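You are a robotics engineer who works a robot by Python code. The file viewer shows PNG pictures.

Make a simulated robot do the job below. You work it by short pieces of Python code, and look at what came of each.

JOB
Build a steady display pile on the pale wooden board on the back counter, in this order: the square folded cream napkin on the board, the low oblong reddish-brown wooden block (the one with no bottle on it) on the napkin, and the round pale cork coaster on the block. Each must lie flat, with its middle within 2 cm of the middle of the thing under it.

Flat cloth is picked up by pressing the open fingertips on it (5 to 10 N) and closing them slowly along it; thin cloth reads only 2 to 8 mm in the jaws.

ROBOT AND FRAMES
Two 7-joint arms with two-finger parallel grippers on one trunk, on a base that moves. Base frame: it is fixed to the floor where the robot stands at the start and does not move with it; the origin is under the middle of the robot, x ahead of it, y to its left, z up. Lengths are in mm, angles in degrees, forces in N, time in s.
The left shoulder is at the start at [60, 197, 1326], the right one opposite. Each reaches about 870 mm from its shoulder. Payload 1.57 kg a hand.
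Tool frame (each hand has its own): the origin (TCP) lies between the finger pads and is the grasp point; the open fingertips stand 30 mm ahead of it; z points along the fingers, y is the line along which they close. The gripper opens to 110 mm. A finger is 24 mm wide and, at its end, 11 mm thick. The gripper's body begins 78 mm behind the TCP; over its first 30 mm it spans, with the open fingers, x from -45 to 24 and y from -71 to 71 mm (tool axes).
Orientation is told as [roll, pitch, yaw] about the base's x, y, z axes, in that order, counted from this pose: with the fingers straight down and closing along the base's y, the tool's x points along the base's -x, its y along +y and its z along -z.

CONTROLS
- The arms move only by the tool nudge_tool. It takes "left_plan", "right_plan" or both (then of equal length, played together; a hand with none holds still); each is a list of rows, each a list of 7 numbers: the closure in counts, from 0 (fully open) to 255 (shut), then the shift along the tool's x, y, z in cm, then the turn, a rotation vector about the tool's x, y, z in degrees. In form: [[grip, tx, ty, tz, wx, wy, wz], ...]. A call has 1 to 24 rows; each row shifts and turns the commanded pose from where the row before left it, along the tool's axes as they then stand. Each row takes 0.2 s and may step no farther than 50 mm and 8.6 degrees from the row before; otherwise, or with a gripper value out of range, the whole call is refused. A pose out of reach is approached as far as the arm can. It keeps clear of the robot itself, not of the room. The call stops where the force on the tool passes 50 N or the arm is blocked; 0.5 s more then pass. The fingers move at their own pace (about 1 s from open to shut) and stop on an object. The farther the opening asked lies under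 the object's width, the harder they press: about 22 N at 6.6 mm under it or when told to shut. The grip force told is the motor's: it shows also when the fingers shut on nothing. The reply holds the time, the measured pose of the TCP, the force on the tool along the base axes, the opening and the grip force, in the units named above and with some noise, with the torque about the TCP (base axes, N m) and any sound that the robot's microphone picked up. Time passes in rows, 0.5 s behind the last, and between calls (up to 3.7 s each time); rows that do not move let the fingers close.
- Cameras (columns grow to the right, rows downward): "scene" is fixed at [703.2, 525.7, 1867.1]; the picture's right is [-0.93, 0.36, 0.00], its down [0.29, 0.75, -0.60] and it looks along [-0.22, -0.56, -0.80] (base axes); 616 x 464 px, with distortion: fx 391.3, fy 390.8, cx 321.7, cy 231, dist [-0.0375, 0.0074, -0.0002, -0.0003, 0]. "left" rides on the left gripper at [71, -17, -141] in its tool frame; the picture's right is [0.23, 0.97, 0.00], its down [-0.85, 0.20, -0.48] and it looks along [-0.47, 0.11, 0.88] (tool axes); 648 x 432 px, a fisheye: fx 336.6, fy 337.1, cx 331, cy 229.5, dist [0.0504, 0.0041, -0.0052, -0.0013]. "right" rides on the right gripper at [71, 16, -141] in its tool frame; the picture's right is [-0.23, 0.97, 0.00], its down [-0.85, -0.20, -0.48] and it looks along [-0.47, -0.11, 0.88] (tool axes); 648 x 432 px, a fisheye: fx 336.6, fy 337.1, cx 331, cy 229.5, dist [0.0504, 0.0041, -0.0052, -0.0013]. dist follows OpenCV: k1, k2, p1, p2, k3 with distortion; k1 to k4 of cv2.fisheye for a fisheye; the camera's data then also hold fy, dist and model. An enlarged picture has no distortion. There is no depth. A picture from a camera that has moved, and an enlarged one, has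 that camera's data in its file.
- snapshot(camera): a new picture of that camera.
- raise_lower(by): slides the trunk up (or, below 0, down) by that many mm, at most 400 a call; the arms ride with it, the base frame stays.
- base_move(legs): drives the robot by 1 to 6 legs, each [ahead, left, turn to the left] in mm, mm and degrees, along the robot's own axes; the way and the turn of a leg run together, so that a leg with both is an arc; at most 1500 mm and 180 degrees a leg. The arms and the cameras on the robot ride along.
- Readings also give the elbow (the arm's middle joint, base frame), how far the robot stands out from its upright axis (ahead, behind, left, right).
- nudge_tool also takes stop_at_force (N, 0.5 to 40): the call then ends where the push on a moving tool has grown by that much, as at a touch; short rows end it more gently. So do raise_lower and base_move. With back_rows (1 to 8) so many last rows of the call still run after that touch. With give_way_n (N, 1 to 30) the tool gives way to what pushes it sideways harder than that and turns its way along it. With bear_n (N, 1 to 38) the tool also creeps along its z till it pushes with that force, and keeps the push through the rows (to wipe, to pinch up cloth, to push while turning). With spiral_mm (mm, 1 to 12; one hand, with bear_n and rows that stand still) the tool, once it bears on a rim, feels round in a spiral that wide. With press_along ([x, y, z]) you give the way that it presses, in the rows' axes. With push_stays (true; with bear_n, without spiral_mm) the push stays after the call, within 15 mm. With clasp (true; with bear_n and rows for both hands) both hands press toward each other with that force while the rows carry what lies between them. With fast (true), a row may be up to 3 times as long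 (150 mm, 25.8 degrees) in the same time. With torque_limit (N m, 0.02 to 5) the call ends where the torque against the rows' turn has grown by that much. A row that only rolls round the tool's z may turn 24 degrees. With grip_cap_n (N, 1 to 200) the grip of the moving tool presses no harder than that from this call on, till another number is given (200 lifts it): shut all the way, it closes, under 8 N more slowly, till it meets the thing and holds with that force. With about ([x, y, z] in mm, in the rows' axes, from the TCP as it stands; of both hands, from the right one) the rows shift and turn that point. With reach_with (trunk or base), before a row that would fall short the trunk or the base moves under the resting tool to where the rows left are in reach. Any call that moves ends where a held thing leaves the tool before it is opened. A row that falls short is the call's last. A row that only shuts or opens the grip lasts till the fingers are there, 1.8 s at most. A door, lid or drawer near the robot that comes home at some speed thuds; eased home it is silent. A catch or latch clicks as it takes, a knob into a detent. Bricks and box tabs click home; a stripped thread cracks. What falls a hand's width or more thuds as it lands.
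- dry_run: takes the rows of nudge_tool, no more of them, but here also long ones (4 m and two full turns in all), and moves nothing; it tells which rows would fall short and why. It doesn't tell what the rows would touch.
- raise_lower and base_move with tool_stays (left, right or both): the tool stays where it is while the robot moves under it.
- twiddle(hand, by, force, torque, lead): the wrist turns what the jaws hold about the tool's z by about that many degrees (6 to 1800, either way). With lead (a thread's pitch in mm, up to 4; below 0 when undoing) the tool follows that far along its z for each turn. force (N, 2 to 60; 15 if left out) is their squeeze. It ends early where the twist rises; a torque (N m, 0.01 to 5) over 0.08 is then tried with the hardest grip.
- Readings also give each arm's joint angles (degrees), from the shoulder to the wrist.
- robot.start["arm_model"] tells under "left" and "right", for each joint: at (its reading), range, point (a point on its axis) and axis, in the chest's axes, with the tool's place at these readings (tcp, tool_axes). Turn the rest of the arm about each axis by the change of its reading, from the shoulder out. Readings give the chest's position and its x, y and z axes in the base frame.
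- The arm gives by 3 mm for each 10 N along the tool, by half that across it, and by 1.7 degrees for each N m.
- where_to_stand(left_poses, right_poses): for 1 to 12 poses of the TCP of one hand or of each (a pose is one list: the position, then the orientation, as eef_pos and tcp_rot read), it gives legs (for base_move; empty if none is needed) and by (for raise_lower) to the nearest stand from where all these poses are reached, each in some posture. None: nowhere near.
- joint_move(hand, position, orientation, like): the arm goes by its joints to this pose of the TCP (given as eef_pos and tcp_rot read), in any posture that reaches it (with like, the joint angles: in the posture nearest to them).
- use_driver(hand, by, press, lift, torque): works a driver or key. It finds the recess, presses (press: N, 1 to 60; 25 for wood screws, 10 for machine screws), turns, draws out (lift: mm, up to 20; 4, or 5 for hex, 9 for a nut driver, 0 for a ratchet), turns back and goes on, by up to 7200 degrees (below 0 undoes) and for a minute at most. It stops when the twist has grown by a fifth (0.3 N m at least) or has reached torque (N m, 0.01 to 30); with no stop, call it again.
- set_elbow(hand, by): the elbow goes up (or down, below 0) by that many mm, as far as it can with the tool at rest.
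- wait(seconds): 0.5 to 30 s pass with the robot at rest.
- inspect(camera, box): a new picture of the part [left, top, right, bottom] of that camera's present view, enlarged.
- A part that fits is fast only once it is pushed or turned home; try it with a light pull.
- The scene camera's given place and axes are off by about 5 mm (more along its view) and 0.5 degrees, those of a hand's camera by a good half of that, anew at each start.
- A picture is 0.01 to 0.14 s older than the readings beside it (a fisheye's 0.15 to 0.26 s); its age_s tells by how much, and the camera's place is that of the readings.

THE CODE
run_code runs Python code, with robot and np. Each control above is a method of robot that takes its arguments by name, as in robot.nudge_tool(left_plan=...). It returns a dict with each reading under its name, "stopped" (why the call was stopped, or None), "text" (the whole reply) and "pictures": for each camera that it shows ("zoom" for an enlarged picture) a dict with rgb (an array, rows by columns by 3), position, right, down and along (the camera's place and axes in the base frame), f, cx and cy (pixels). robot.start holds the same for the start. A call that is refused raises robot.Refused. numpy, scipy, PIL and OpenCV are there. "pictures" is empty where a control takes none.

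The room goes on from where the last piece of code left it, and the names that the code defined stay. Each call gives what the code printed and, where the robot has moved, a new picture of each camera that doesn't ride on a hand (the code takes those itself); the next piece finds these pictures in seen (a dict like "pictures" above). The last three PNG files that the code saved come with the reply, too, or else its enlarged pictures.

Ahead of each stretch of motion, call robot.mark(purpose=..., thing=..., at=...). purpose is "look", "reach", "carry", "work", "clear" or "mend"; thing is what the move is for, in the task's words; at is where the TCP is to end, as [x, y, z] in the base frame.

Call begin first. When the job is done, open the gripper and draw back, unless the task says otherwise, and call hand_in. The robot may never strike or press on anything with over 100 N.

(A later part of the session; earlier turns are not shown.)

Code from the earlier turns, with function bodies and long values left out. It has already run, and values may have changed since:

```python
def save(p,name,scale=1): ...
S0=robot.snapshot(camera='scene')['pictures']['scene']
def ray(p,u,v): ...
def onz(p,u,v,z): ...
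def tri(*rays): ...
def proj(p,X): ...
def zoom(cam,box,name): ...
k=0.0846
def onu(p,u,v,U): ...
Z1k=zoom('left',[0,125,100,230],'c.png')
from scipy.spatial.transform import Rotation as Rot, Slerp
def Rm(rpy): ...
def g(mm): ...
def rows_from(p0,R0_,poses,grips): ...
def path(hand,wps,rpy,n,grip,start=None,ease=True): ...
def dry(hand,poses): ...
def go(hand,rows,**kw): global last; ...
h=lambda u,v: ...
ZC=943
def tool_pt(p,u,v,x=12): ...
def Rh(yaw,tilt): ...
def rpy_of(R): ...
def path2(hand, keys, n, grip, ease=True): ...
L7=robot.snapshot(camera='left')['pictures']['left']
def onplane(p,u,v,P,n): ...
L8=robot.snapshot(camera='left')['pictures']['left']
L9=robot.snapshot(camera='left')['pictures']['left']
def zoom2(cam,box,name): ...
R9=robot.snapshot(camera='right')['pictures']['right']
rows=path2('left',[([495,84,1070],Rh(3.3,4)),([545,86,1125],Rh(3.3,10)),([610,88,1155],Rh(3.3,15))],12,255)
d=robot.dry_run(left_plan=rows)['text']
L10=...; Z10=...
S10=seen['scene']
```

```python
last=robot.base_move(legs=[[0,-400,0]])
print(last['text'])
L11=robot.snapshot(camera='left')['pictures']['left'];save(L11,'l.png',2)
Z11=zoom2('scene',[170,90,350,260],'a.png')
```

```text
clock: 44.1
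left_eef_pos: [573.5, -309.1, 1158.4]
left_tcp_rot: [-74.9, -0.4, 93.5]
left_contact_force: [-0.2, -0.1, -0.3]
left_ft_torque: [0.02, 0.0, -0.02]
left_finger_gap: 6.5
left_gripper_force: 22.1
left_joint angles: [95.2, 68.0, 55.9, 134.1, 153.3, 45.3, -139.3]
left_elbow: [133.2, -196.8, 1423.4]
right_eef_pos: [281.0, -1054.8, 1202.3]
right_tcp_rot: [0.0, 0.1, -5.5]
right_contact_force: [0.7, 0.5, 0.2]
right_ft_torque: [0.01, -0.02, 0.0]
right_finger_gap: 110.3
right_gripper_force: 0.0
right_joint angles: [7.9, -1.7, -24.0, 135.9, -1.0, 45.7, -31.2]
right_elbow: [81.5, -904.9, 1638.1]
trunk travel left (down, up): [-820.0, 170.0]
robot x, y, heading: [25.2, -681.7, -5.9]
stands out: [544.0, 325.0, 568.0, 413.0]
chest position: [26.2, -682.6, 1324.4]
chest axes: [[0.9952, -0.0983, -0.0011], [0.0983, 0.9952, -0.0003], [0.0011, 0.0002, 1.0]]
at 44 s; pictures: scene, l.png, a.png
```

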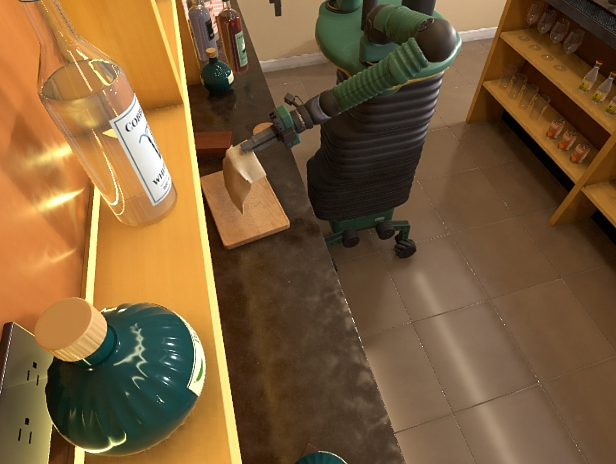

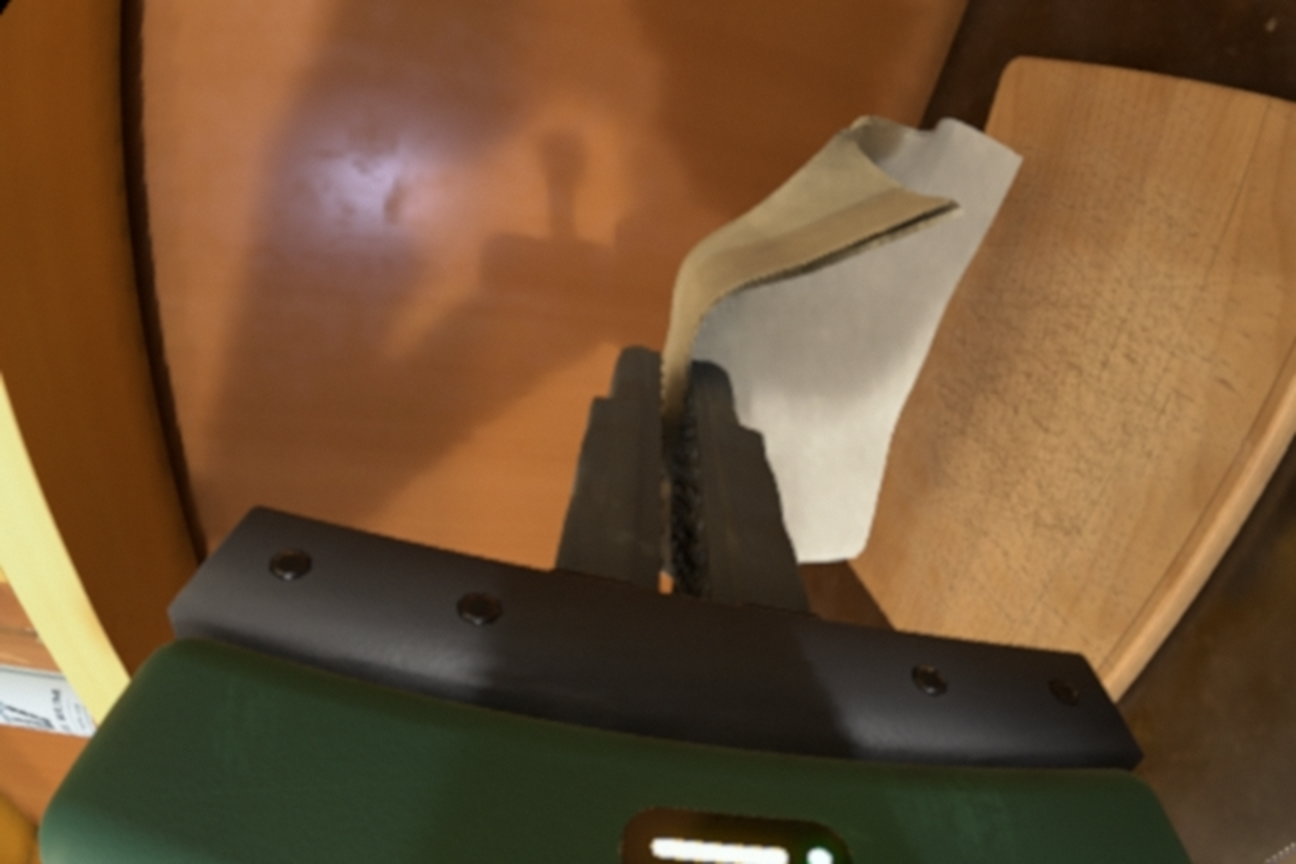

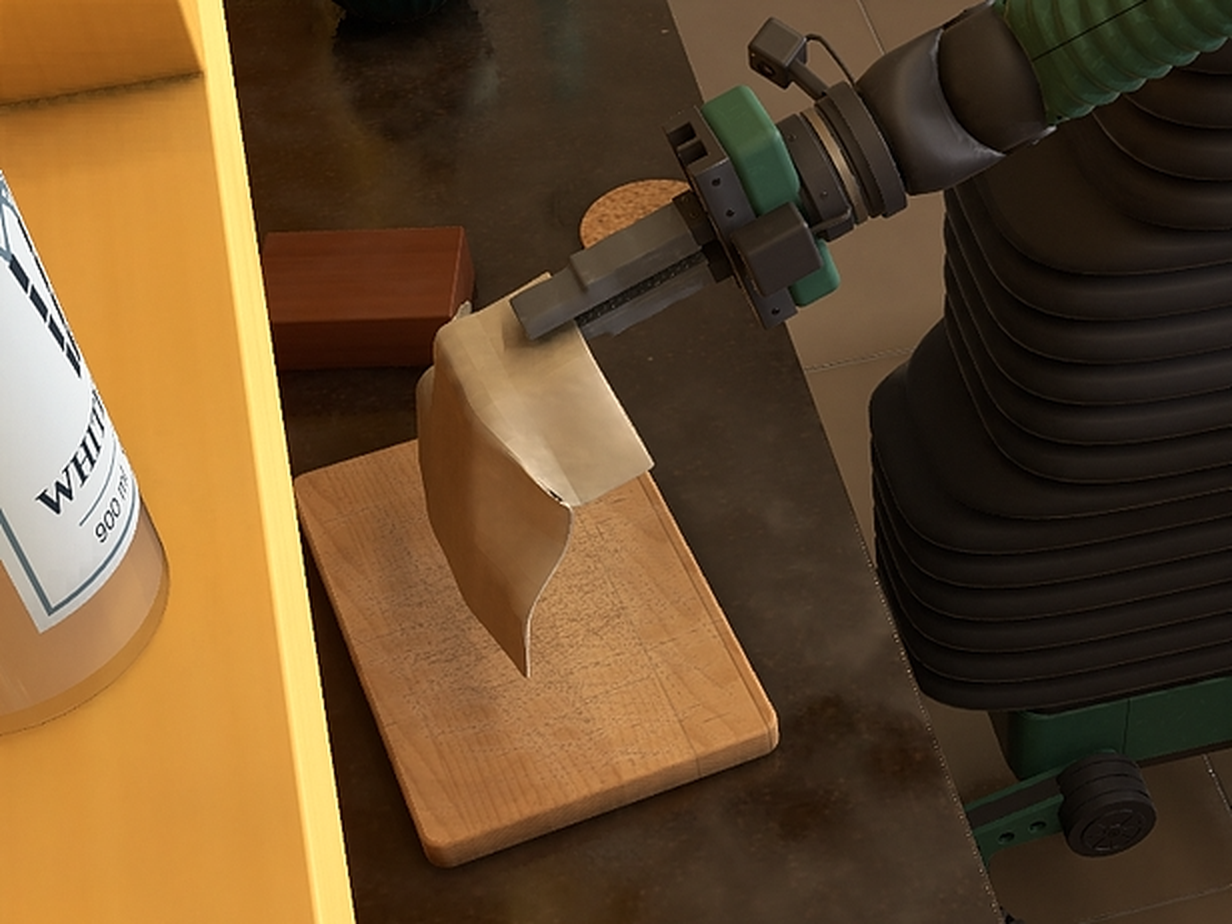

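```python
print([onz(L11,*h(*a),961) for a in [(1008,55),(986,130),(1150,72),(1290,102),(850,565),(892,625),(1285,375),(1098,668)]])
print(tri(ray(L11,*h(1271,25)),ray(Z1k,413,256)))
BC=np.array([634,-308.5]);BY=3.3
ex=np.array([np.cos(np.radians(BY)),np.sin(np.radians(BY)),0])
def keyH(x,z,tl):
    Q=Rh(BY,tl);H=np.r_[BC,z]+ex*(x-634);return (H-69.5*Q[:,2],Q)
keys=[keyH(705,1122,15),keyH(722,1092,15),keyH(685,1072,18),keyH(645,1040,21),keyH(616,1000,24),keyH(607,978,25)]
rows=path2('left',keys,24,255,ease=0.6)
print(np.array([kk[0] for kk in keys]))
print(robot.dry_run(left_plan=rows)['text'])
```

```text
[array([ 745.5, -452.9,  961. ]), array([ 742.3, -410.5,  961. ]), array([ 652.6, -458.3,  961. ]), array([ 584.9, -461.4,  961. ]), array([ 701.6, -148.7,  961. ]), array([ 647.6, -151.4,  961. ]), array([ 543.3, -372.5,  961. ]), array([ 538.6, -237.9,  961. ])]
(array([ 612.3, -495.4,  946.1]), [0.15559982733983926, 0.15559982733995728])
[[ 637.9 -308.3 1140. ]
 [ 654.8 -307.3 1110. ]
 [ 618.9 -309.4 1093.5]
 [ 580.2 -311.6 1064.9]
 [ 552.6 -313.2 1028.3]
 [ 544.2 -313.7 1007.4]]
every row is in reach
at 44 s; pictures: scene
```

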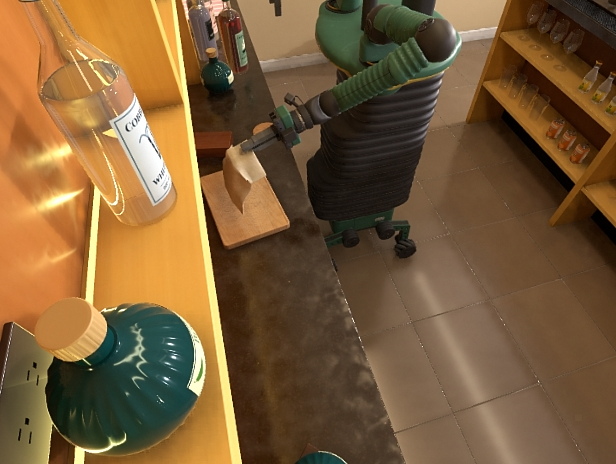

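```python
BC=np.array([636.5,-307.])
keys=[keyH(705,1122,15),keyH(722,1092,15),keyH(685,1072,18),keyH(645,1040,21),keyH(616,1000,24),keyH(606,976,25)]
rows=path2('left',keys,24,255,ease=0.6)
robot.mark(purpose='carry',thing='square folded cream napkin',at=[541,-312,996])
go('left',rows)
L12=robot.snapshot(camera='left')['pictures']['left'];save(L12,'l.png',2)
Z12=zoom2('scene',[185,140,330,260],'a.png')
```

```text
stopped None {'clock': 49.3, 'left_eef_pos': [545.5, -311.6, 1006.0], 'left_tcp_rot': [-65.0, 0.0, 93.4], 'left_contact_force': [-0.2, 0.4, -0.7], 'left_ft_torque': [0.03, -0.01, -0.01], 'left_finger_gap': 6.5, 'left_gripper_force': 22.4, 'left_joint angles': [89.1, 83.0, 40.3, 124.6, 146.5, 46.3, -142.2], 'left_elbow': [159.4, -183.4, 1331.7], "left joints allow a turn about the tool's z of": [110.0, -350.0], 'chest position': [24.9, -682.1, 1323.6]}
["left joints allow a turn about the tool's z of: [110.0, -350.0]"]
at 49 s; pictures: scene, l.png, a.png
```

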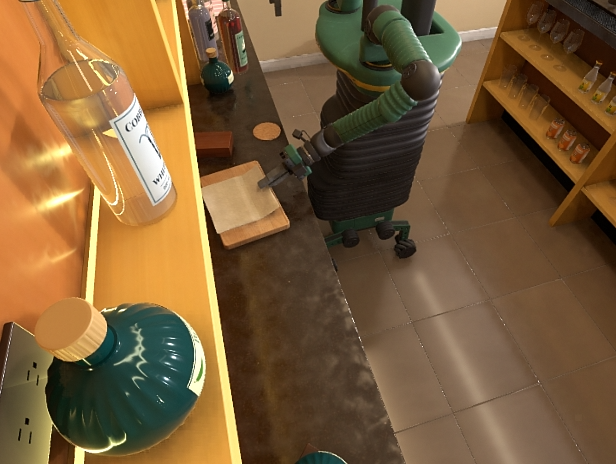

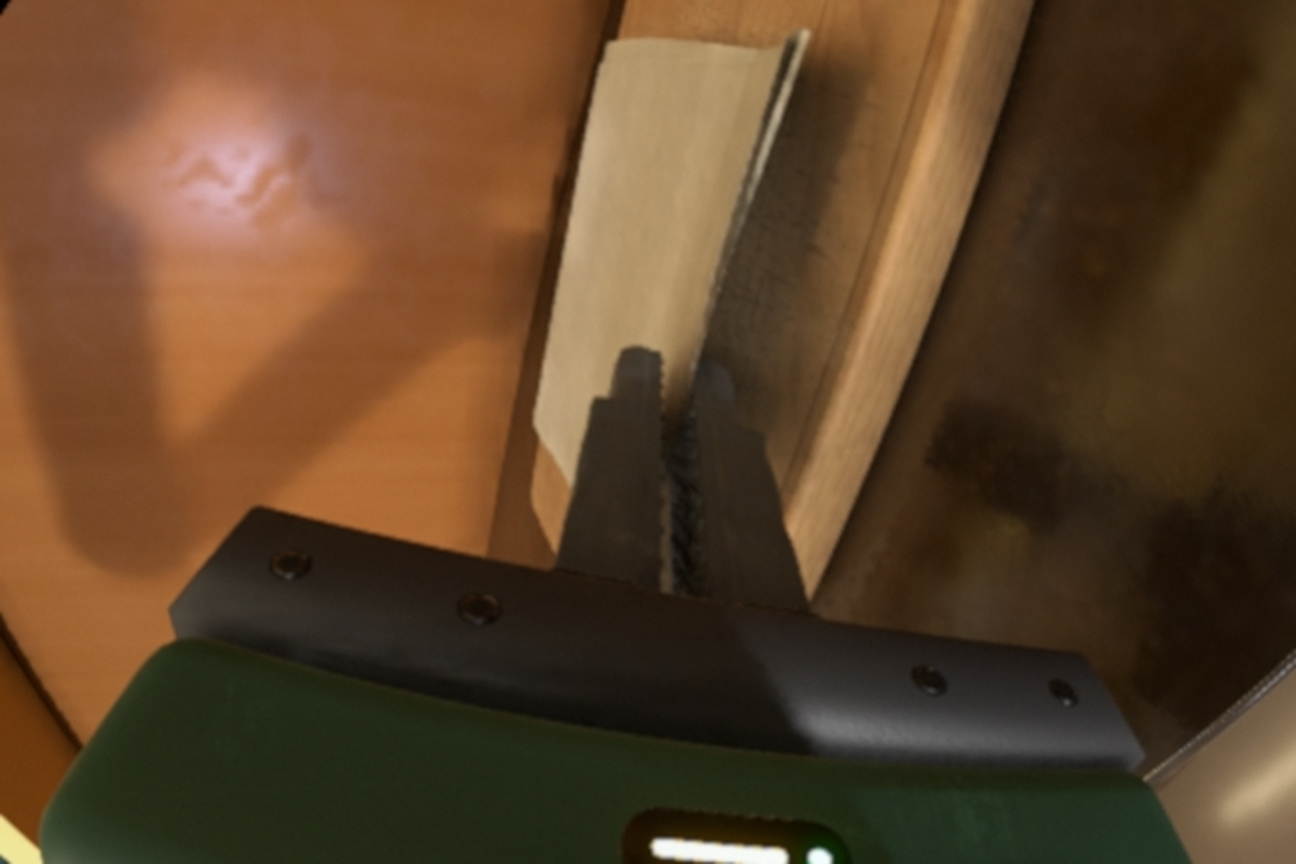

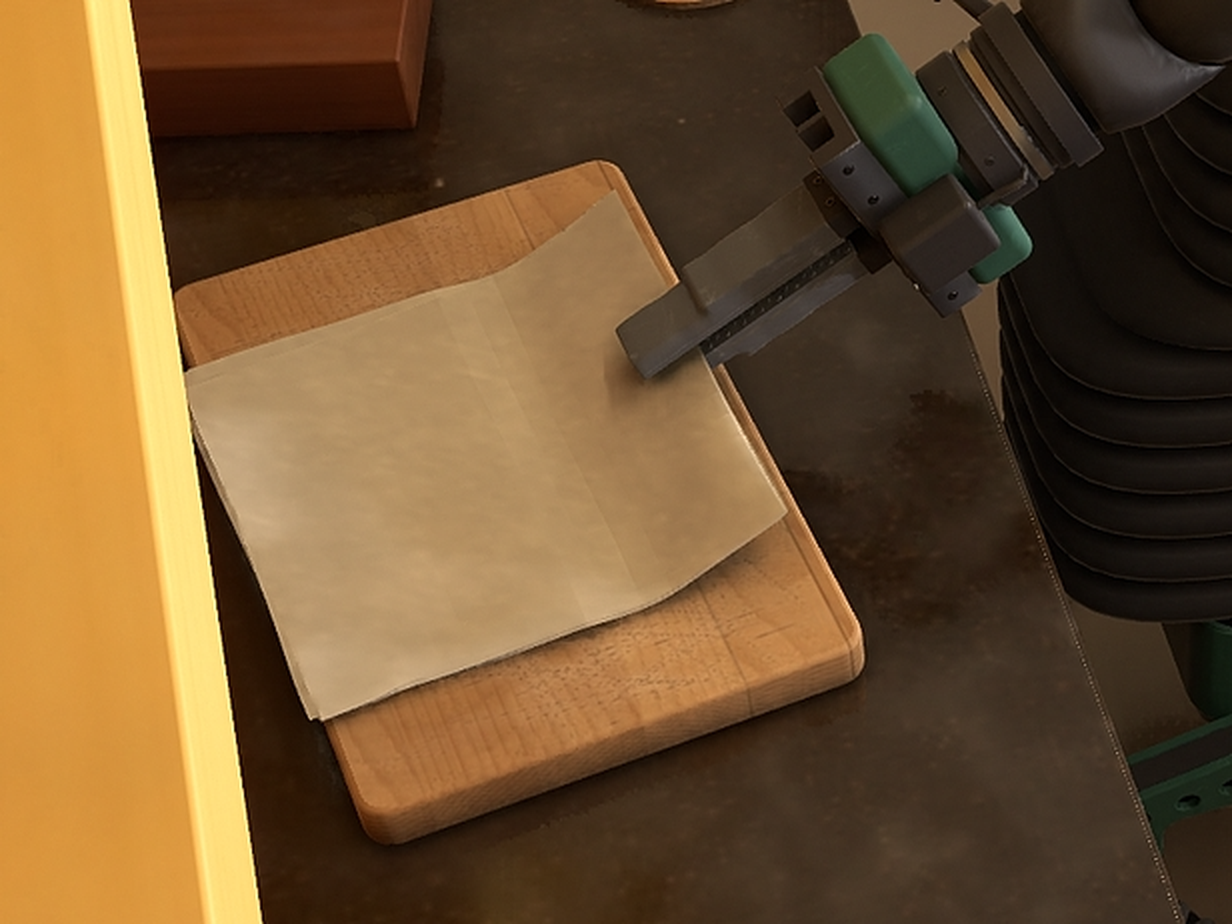

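```python
ey=np.array([-ex[1],ex[0],0])
def bl(P,c=(645,-319)): return np.array([(P-np.r_[c,0])@ex,(P-np.r_[c,0])@ey])
print('board',[bl(onz(Z12,*h(*a),942)) for a in [(200,279),(570,165),(400,808),(830,655),(345,770),(182,335),(820,590),(640,225)]])
print('nap',[bl(onz(Z12,*h(*a),946)) for a in [(187,372),(309,719),(420,293),(540,641)]])
```

```text
board [array([  84.6, -152.4]), array([ -82.4, -153.7]), array([ 85.2, 150.4]), array([-87.8, 149.8]), array([ 99.2, 124.9]), array([  99.8, -123.1]), array([-96., 118.]), array([ -98.3, -105.1])]
nap [array([103.1, -97.2]), array([105.2,  99.1]), array([   1.4, -101.1]), array([13.2, 99.6])]
at 49 s; pictures: none, as the robot has not moved
```

```python
Q=Rh(BY,25)
go('left',path2('left',[([542.5,-311.8,997],Q)],4,255),stop_at_force=4)
robot.mark(purpose='clear',thing='square folded cream napkin',at=[485,-315,999])
rows=[[g(15),0,0,0,0,0,0]]*2+path2('left',[([510,-313.7,996.5],Q),([485,-315,999],Q)],10,g(15))
go('left',rows)
L13=robot.snapshot(camera='left')['pictures']['left'];save(L13,'l.png',2)
Z13=zoom2('scene',[185,140,330,260],'a.png')
```

```text
stopped stopped in row 4 (left hand): the force on the tool changed by as much as was asked; the commanded pose now lies on the row's line, as far along as the tool got {'clock': 50.8, 'left_eef_pos': [543.0, -312.1, 999.8], 'left_tcp_rot': [-65.0, 0.0, 93.6], 'left_contact_force': [0.3, 0.7, 0.1], 'left_ft_torque': [0.0, 0.01, 0.0], 'left_finger_gap': 6.5, 'left_gripper_force': 21.9, 'left_joint angles': [88.9, 83.6, 39.5, 124.3, 145.7, 47.1, -141.9], 'left_elbow': [164.6, -183.1, 1330.7], "left joints allow a turn about the tool's z of": [110.0, -360.0], 'chest position': [24.8, -682.2, 1323.6]}
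["left joints allow a turn about the tool's z of: [110.0, -360.0]", "stopped in row 4 (left hand): the force on the tool changed by as much as was asked; the commanded pose now lies on the row's line, as far along as the tool got"]
stopped None {'clock': 53.9, 'left_eef_pos': [485.1, -315.0, 998.0], 'left_tcp_rot': [-65.0, 0.2, 92.9], 'left_contact_force': [-1.0, -0.2, -0.7], 'left_ft_torque': [-0.02, -0.03, 0.01], 'left_finger_gap': 15.2, 'left_gripper_force': 0.1, 'left_joint angles': [97.1, 82.6, 34.4, 131.4, 136.8, 48.2, -141.5], 'left_elbow': [113.2, -182.3, 1334.5], "left joints allow a turn about the tool's z of": [110.0, -360.0], 'chest position': [25.5, -681.8, 1321.6]}
["left joints allow a turn about the tool's z of: [110.0, -360.0]"]
at 54 s; pictures: scene, l.png, a.png
```

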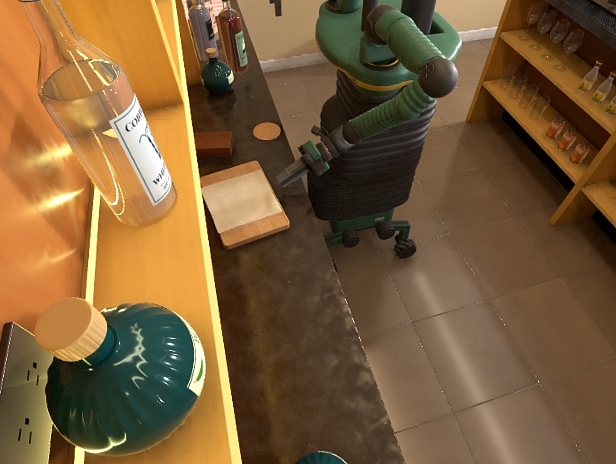

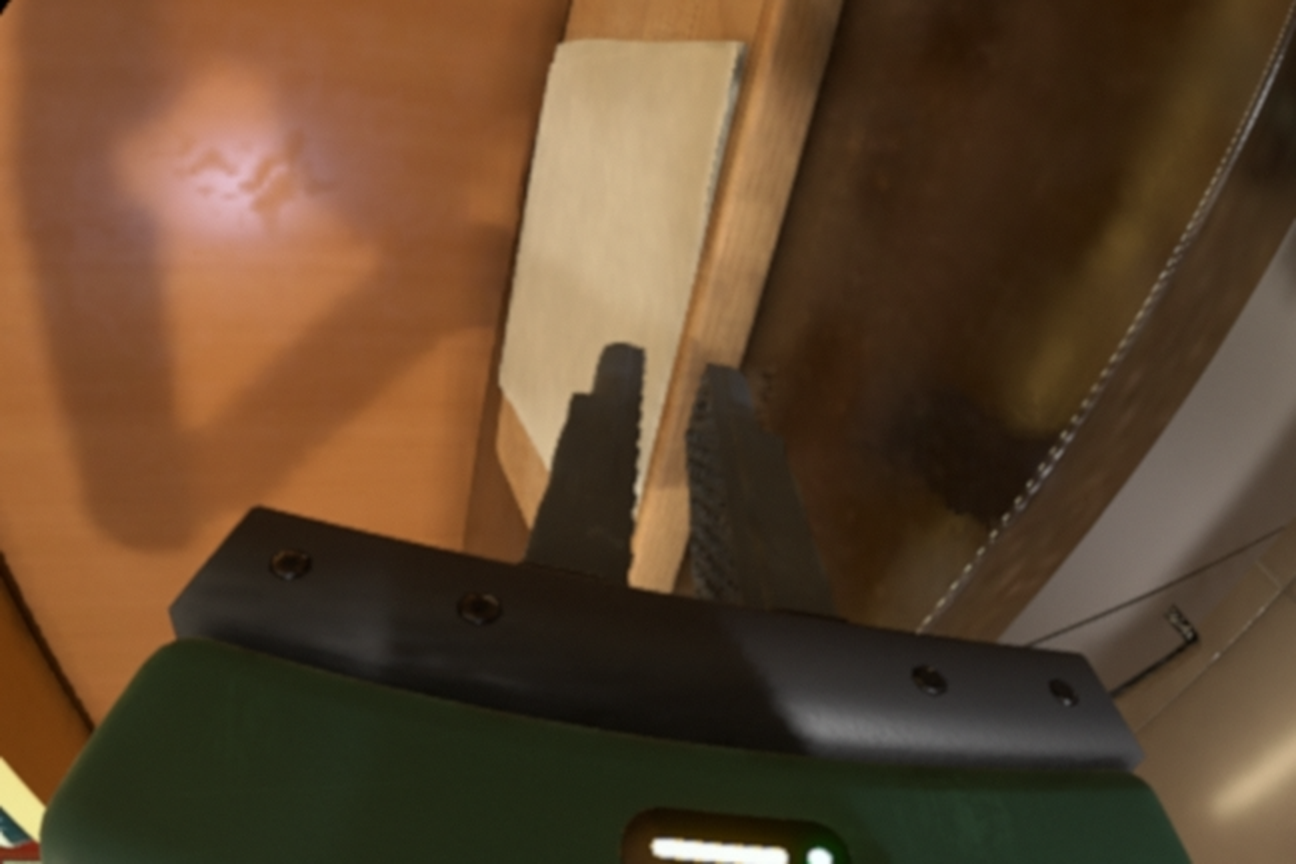

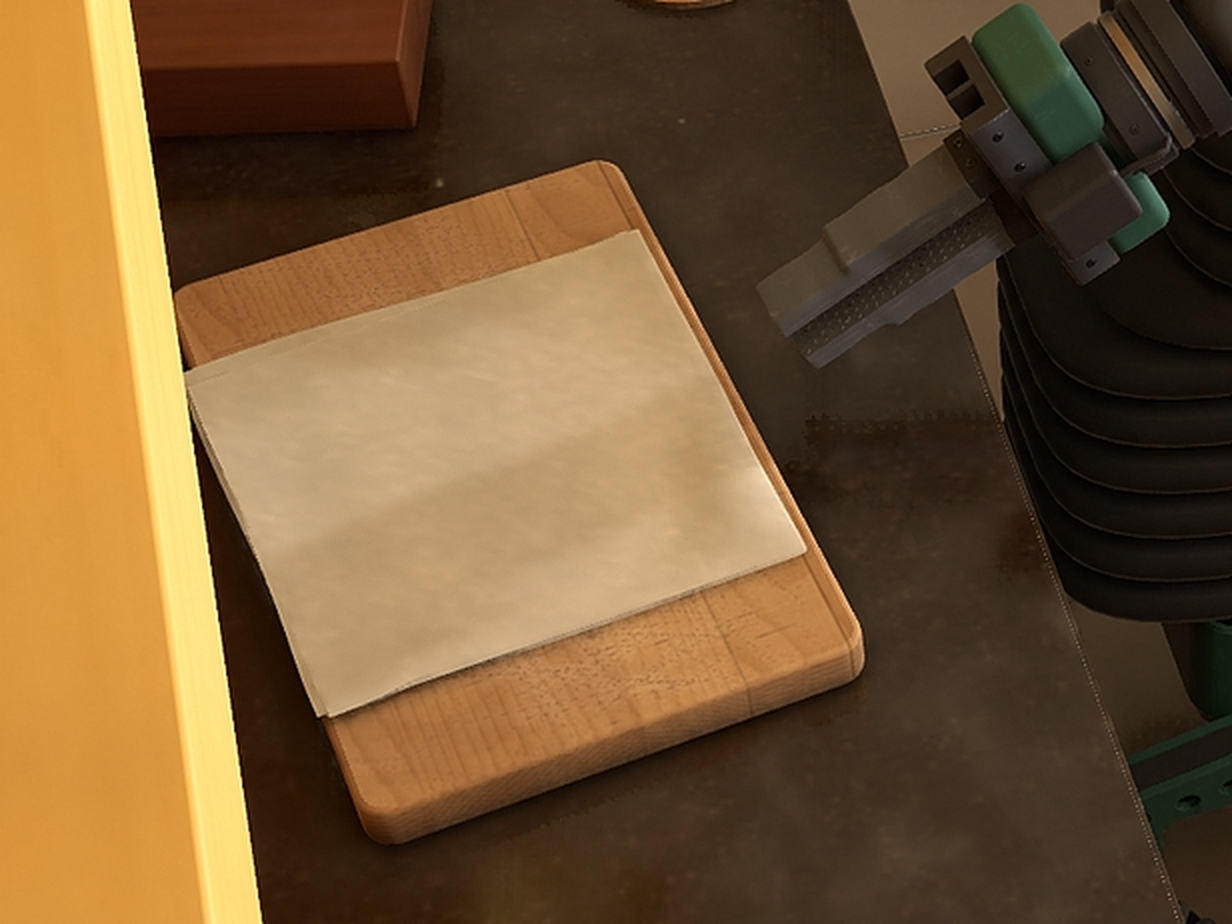

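```python
print('nap',[bl(onz(Z13,*h(*a),946)) for a in [(186,374),(318,716),(806,550),(638,231)]])
Qk=Rm([0,0,-17.7]);sl=Slerp([0,1],Rot.from_matrix([Rm(last['left_tcp_rot']),Qk]))
keys=[([492,-335,1045],sl(0.18).as_matrix()),([535,-450,1080],sl(0.6).as_matrix()),([610,-565,1062],sl(0.92).as_matrix()),([652,-594,1048],Qk)]
rows=path2('left',keys,22,[g(15)]*5+[0]*17,ease=0.6)
d=robot.dry_run(left_plan=rows)['text'];print(d)
if d.startswith('every row'):
    robot.mark(purpose='reach',thing='low oblong reddish-brown wooden block',at=[662,-598,981])
    go('left',rows)
    L14=robot.snapshot(camera='left')['pictures']['left'];save(L14,'l.png',2)
    Z14=zoom2('left',[220,80,450,310],'a.png')
```

```text
nap [array([103.8, -96.3]), array([101.6,  99.1]), array([-97.4,  99.7]), array([-95.5, -97.9])]
every row is in reach
Traceback (most recent call last):
  File "code32", line 9, in <module>
    go('left',rows)
    ~~^^^^^^^^^^^^^
  File "code9", line 32, in go
    last=robot.nudge_tool(**{hand+'_plan':rows},**kw)
Refused: row 11 steps farther than a row can; nothing moved
at 54 s; pictures: scene
```

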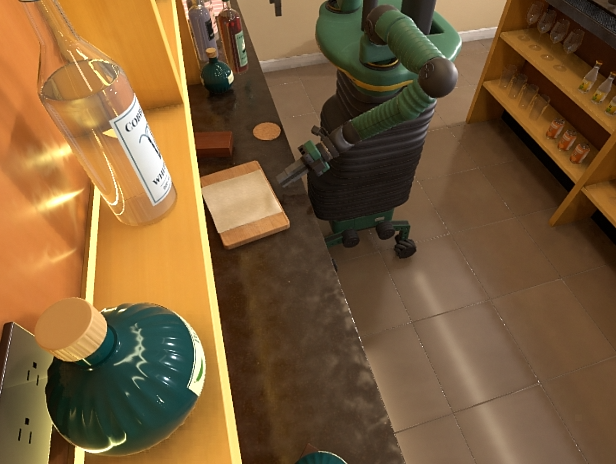

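```python
rows=path2('left',keys,24,[g(15)]*5+[0]*19,ease=0.55)
print(np.linalg.norm(np.array(rows)[:,4:],axis=1).max())
robot.mark(purpose='reach',thing='low oblong reddish-brown wooden block',at=[662,-598,981])
go('left',rows)
L14=robot.snapshot(camera='left')['pictures']['left'];save(L14,'l.png',2)
Z14=zoom2('left',[220,80,450,310],'a.png')
```

```text
7.893238644317949
stopped None {'clock': 59.8, 'left_eef_pos': [654.1, -595.4, 1046.6], 'left_tcp_rot': [0.2, 0.0, -17.3], 'left_contact_force': [-0.2, -0.2, -0.2], 'left_ft_torque': [0.01, 0.01, -0.02], 'left_finger_gap': 109.6, 'left_gripper_force': 0.0, 'left_joint angles': [18.6, 69.8, 47.0, 65.9, 129.8, -63.7, -162.2], 'left_elbow': [397.3, -453.7, 1410.3], "left joints allow a turn about the tool's z of": [10.0, -350.0], 'chest position': [26.3, -683.4, 1324.2]}
["left joints allow a turn about the tool's z of: [10.0, -350.0]"]
at 60 s; pictures: scene, l.png, a.png
```

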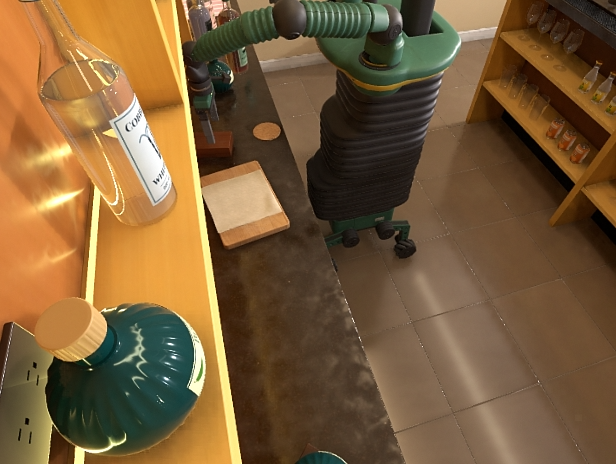

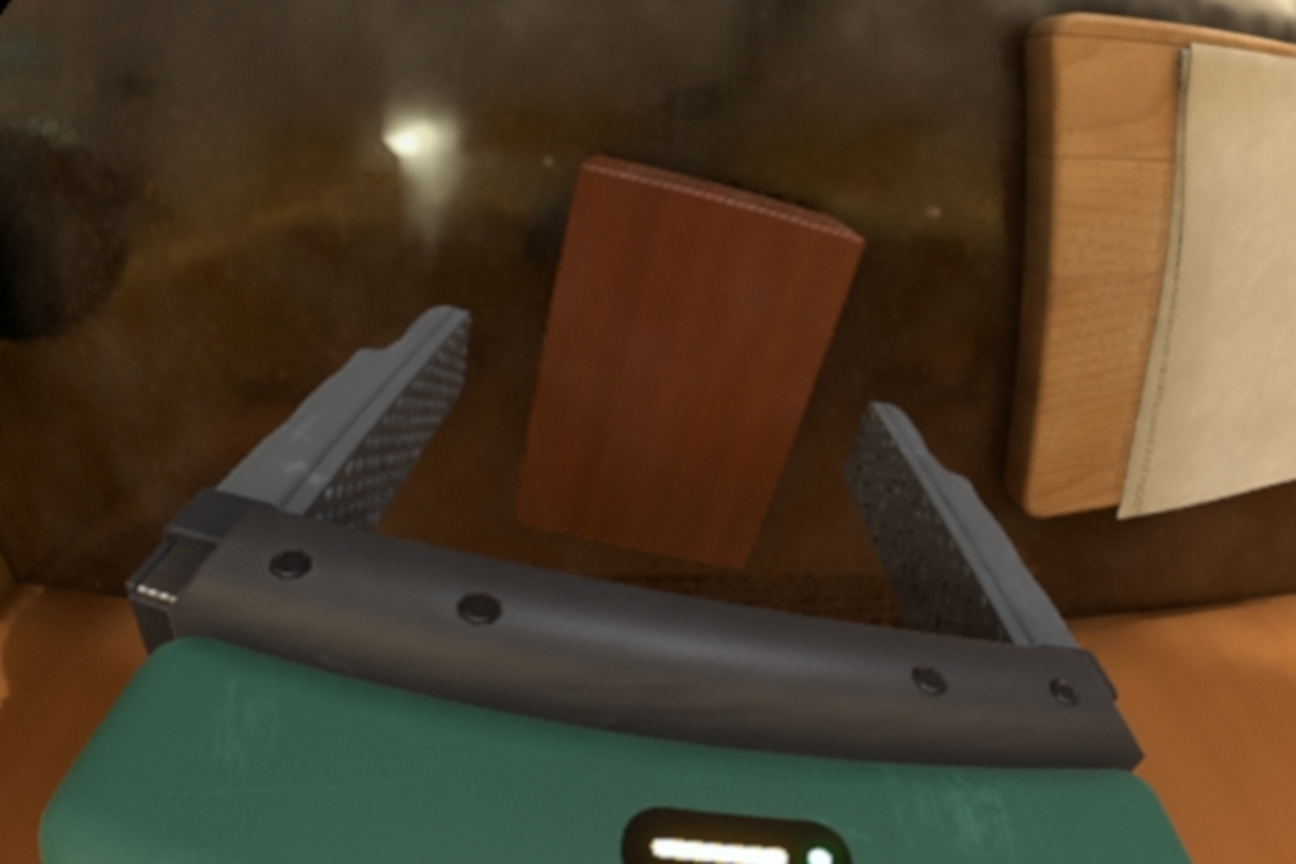

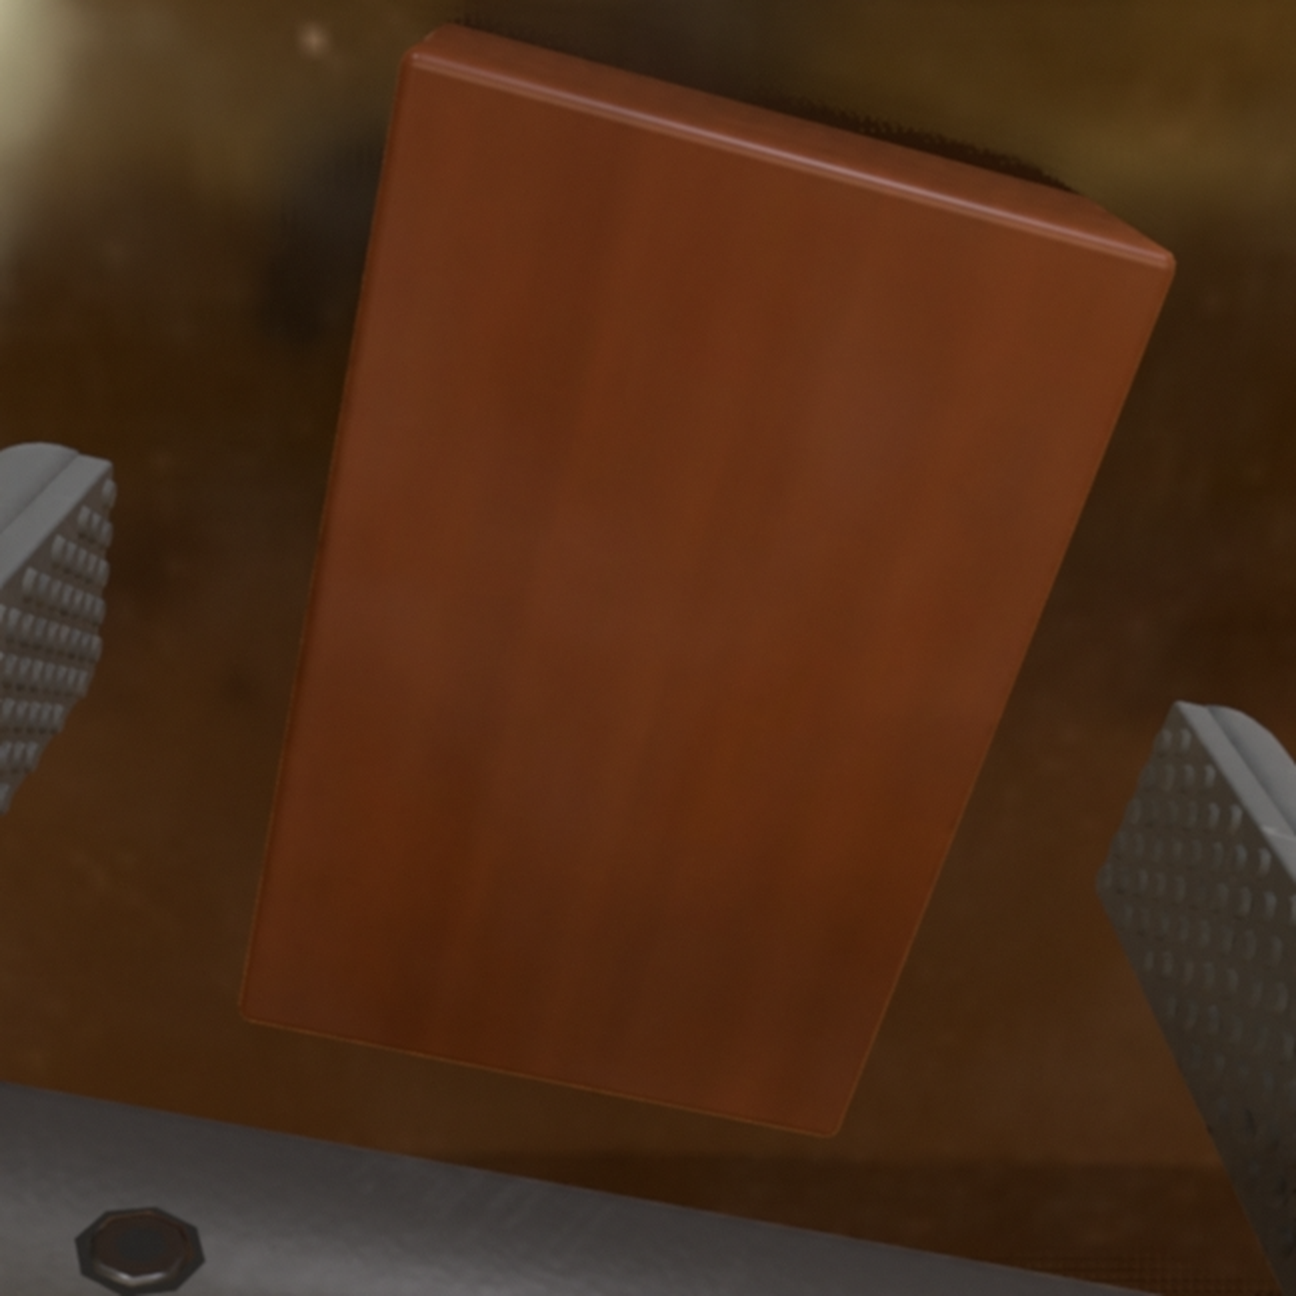

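```python
cs=[(404,50),(1178,258),(837,1138),(238,1019)]
for z in (979,982):
    C=np.array([onz(Z14,*h(*a),z) for a in cs]);print(C,C.mean(0),np.linalg.norm(C-np.roll(C,1,0),axis=1));d=C[2]+C[3]-C[0]-C[1];print(np.degrees(np.arctan2(d[1],d[0])))
print([onz(Z14,*h(*a),ZC) for a in [(447,22),(1082,195)]],onz(L14,*h(934,211),ZC))
print('nap',[onz(L14,*h(*a),965) for a in [(1183,50),(1118,519)]],'board',[onz(L14,*h(*a),961) for a in [(1056,100),(1028,480),(1100,508),(1130,30)]])
for yw in (3.3,93.3):
    print(dry('left',[[662,-598,981,0,0,-17.7],[662,-598,1035,0,0,-17.7],[638,-307,1035,0,0,yw],[638,-307,1005,0,0,yw],[638,-307,1060,0,0,yw],[470,-610,1040,0,0,yw],[470,-610,974,0,0,yw],[470,-610,1040,0,0,yw],[638,-307,1060,0,0,yw]]))
```

```text
[[ 593.4 -613.4  979. ]
 [ 621.8 -526.7  979. ]
 [ 747.  -568.2  979. ]
 [ 718.6 -654.7  979. ]] [ 670.2 -590.8  979. ] [131.9  91.3 131.8  91. ]
-18.284847054243308
[[ 593.2 -613.1  982. ]
 [ 621.3 -527.6  982. ]
 [ 744.6 -568.5  982. ]
 [ 716.7 -653.8  982. ]] [ 668.9 -590.7  982. ] [130.   90.  129.9  89.7]
-18.284847054243244
[array([ 592.5, -611.7,  943. ]), array([ 619.6, -529.5,  943. ])] [ 617.7 -489.5  943. ]
nap [array([ 549.2, -396.9,  965. ]), array([ 750. , -389.5,  965. ])] board [array([ 574.1, -450.7,  961. ]), array([ 726.9, -442.1,  961. ]), array([ 745.5, -398.8,  961. ]), array([ 545.1, -419.3,  961. ])]
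every row is in reach
every row is in reach
at 60 s; pictures: scene
```

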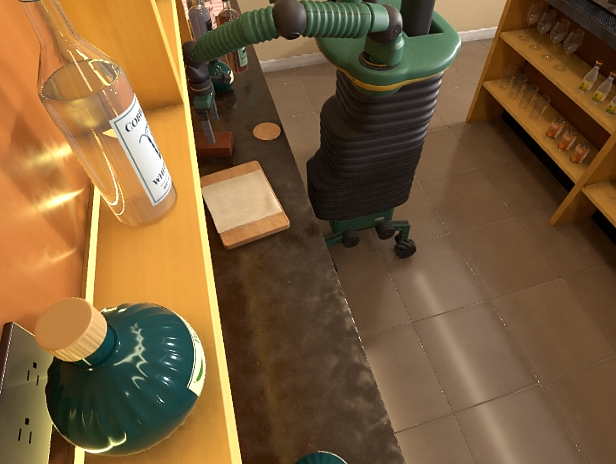

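```python
Qk=Rm([0,0,-18.3])
rows=path2('left',[([665,-592.5,1022],Qk),([666.5,-592,980],Qk)],9,0)
go('left',rows,stop_at_force=8)
if not last['stopped']:
    go('left',[[g(95),0,0,0,0,0,0],[g(85),0,0,0,0,0,0],[255,0,0,0,0,0,0]])
L15=robot.snapshot(camera='left')['pictures']['left'];save(L15,'l.png',2)
```

```text
stopped None {'clock': 63.2, 'left_eef_pos': [665.6, -589.2, 980.7], 'left_tcp_rot': [0.1, 0.2, -18.4], 'left_contact_force': [0.1, 0.6, -0.1], 'left_ft_torque': [0.01, 0.0, -0.03], 'left_finger_gap': 109.6, 'left_gripper_force': 0.1, 'left_joint angles': [16.2, 79.3, 45.5, 57.6, 126.8, -61.3, -165.5], 'left_elbow': [414.6, -462.4, 1358.1], "left joints allow a turn about the tool's z of": [10.0, -350.0], 'chest position': [26.3, -683.6, 1324.2]}
["left joints allow a turn about the tool's z of: [10.0, -350.0]"]
stopped None {'clock': 64.7, 'left_eef_pos': [665.6, -589.3, 981.1], 'left_tcp_rot': [0.1, -0.2, -18.3], 'left_contact_force': [-0.5, 0.5, 3.1], 'left_mean force': [0.09, -0.16, 0.96], 'left_ft_torque': [-0.05, 0.38, -0.05], 'left_finger_gap': 87.6, 'left_gripper_force': 22.0, 'left_joint angles': [16.6, 79.0, 45.5, 58.5, 126.5, -60.5, -165.1], 'left_elbow': [411.8, -458.2, 1358.5], "left joints allow a turn about the tool's z of": [10.0, -350.0], 'chest position': [25.8, -683.6, 1324.3]}
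["left joints allow a turn about the tool's z of: [10.0, -350.0]"]
at 65 s; pictures: scene, l.png
```

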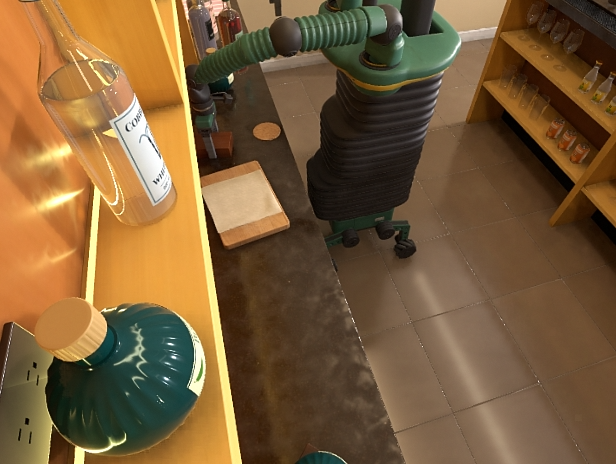

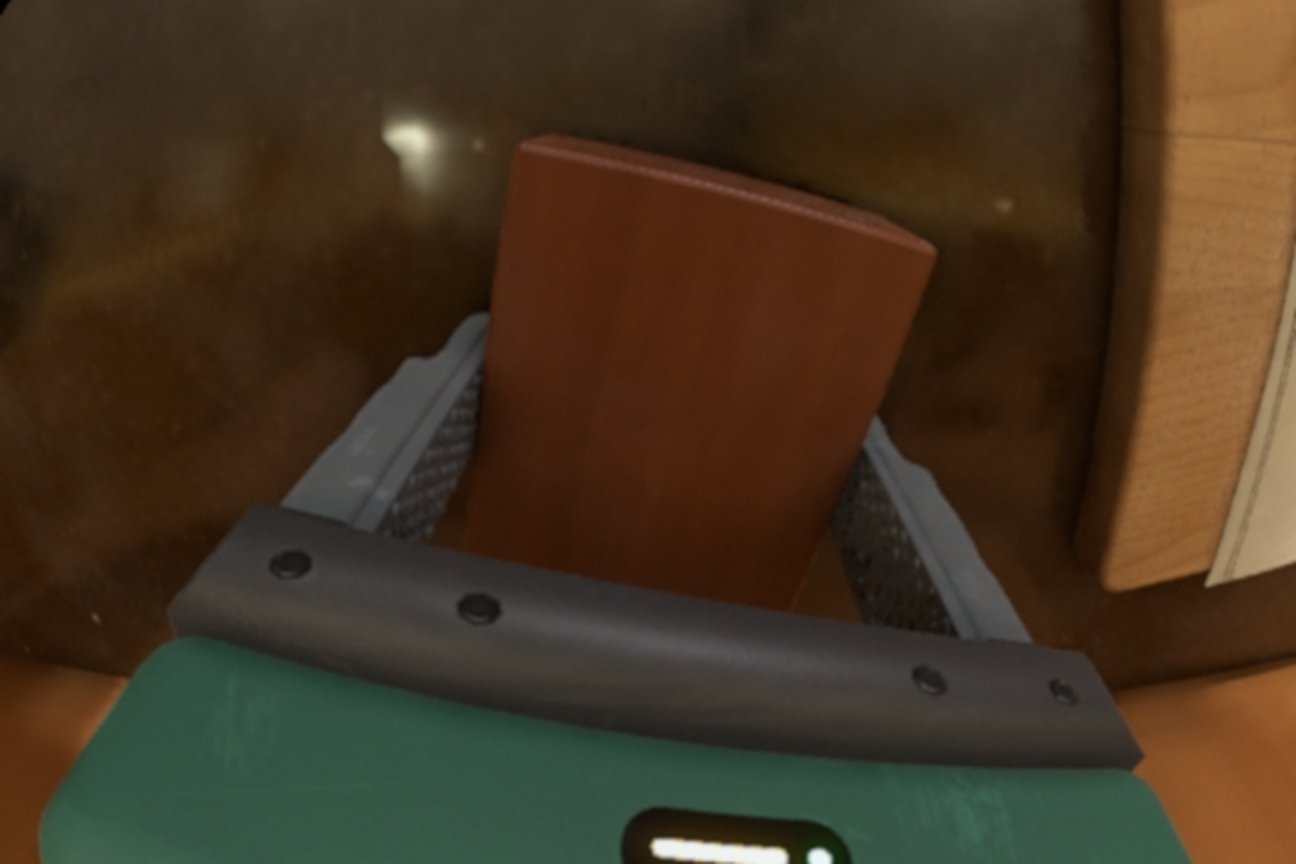

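```python
Qb=Rm([0,0,3.3]);sl=Slerp([0,1],Rot.from_matrix([Qk,Qb]))
keys=[([664,-584,1022],sl(0.08).as_matrix()),([655,-500,1048],sl(0.4).as_matrix()),([643,-360,1046],sl(0.88).as_matrix()),([639,-304,1027],Qb)]
rows=path2('left',keys,18,255)
d=robot.dry_run(left_plan=rows)['text'];print(d)
if d.startswith('every row'):
    robot.mark(purpose='carry',thing='low oblong reddish-brown wooden block',at=[639,-304,1010])
    go('left',rows)
    L16=robot.snapshot(camera='left')['pictures']['left'];save(L16,'l.png',2)
    Z16=zoom2('scene',[185,140,330,260],'a.png')
```

```text
every row is in reach
stopped None {'clock': 68.8, 'left_eef_pos': [642.7, -302.6, 1028.1], 'left_tcp_rot': [-0.1, 0.4, 2.9], 'left_contact_force': [0.7, -1.0, -3.2], 'left_ft_torque': [0.01, 0.03, 0.02], 'left_finger_gap': 87.6, 'left_gripper_force': 21.9, 'left_joint angles': [47.4, 75.0, 49.5, 59.9, 126.3, -66.0, -172.6], 'left_elbow': [349.2, -309.7, 1381.3], "left joints allow a turn about the tool's z of": [0.0, -360.0], 'chest position': [26.7, -683.0, 1322.5]}
["left joints allow a turn about the tool's z of: [0.0, -360.0]"]
at 69 s; pictures: scene, l.png, a.png
```

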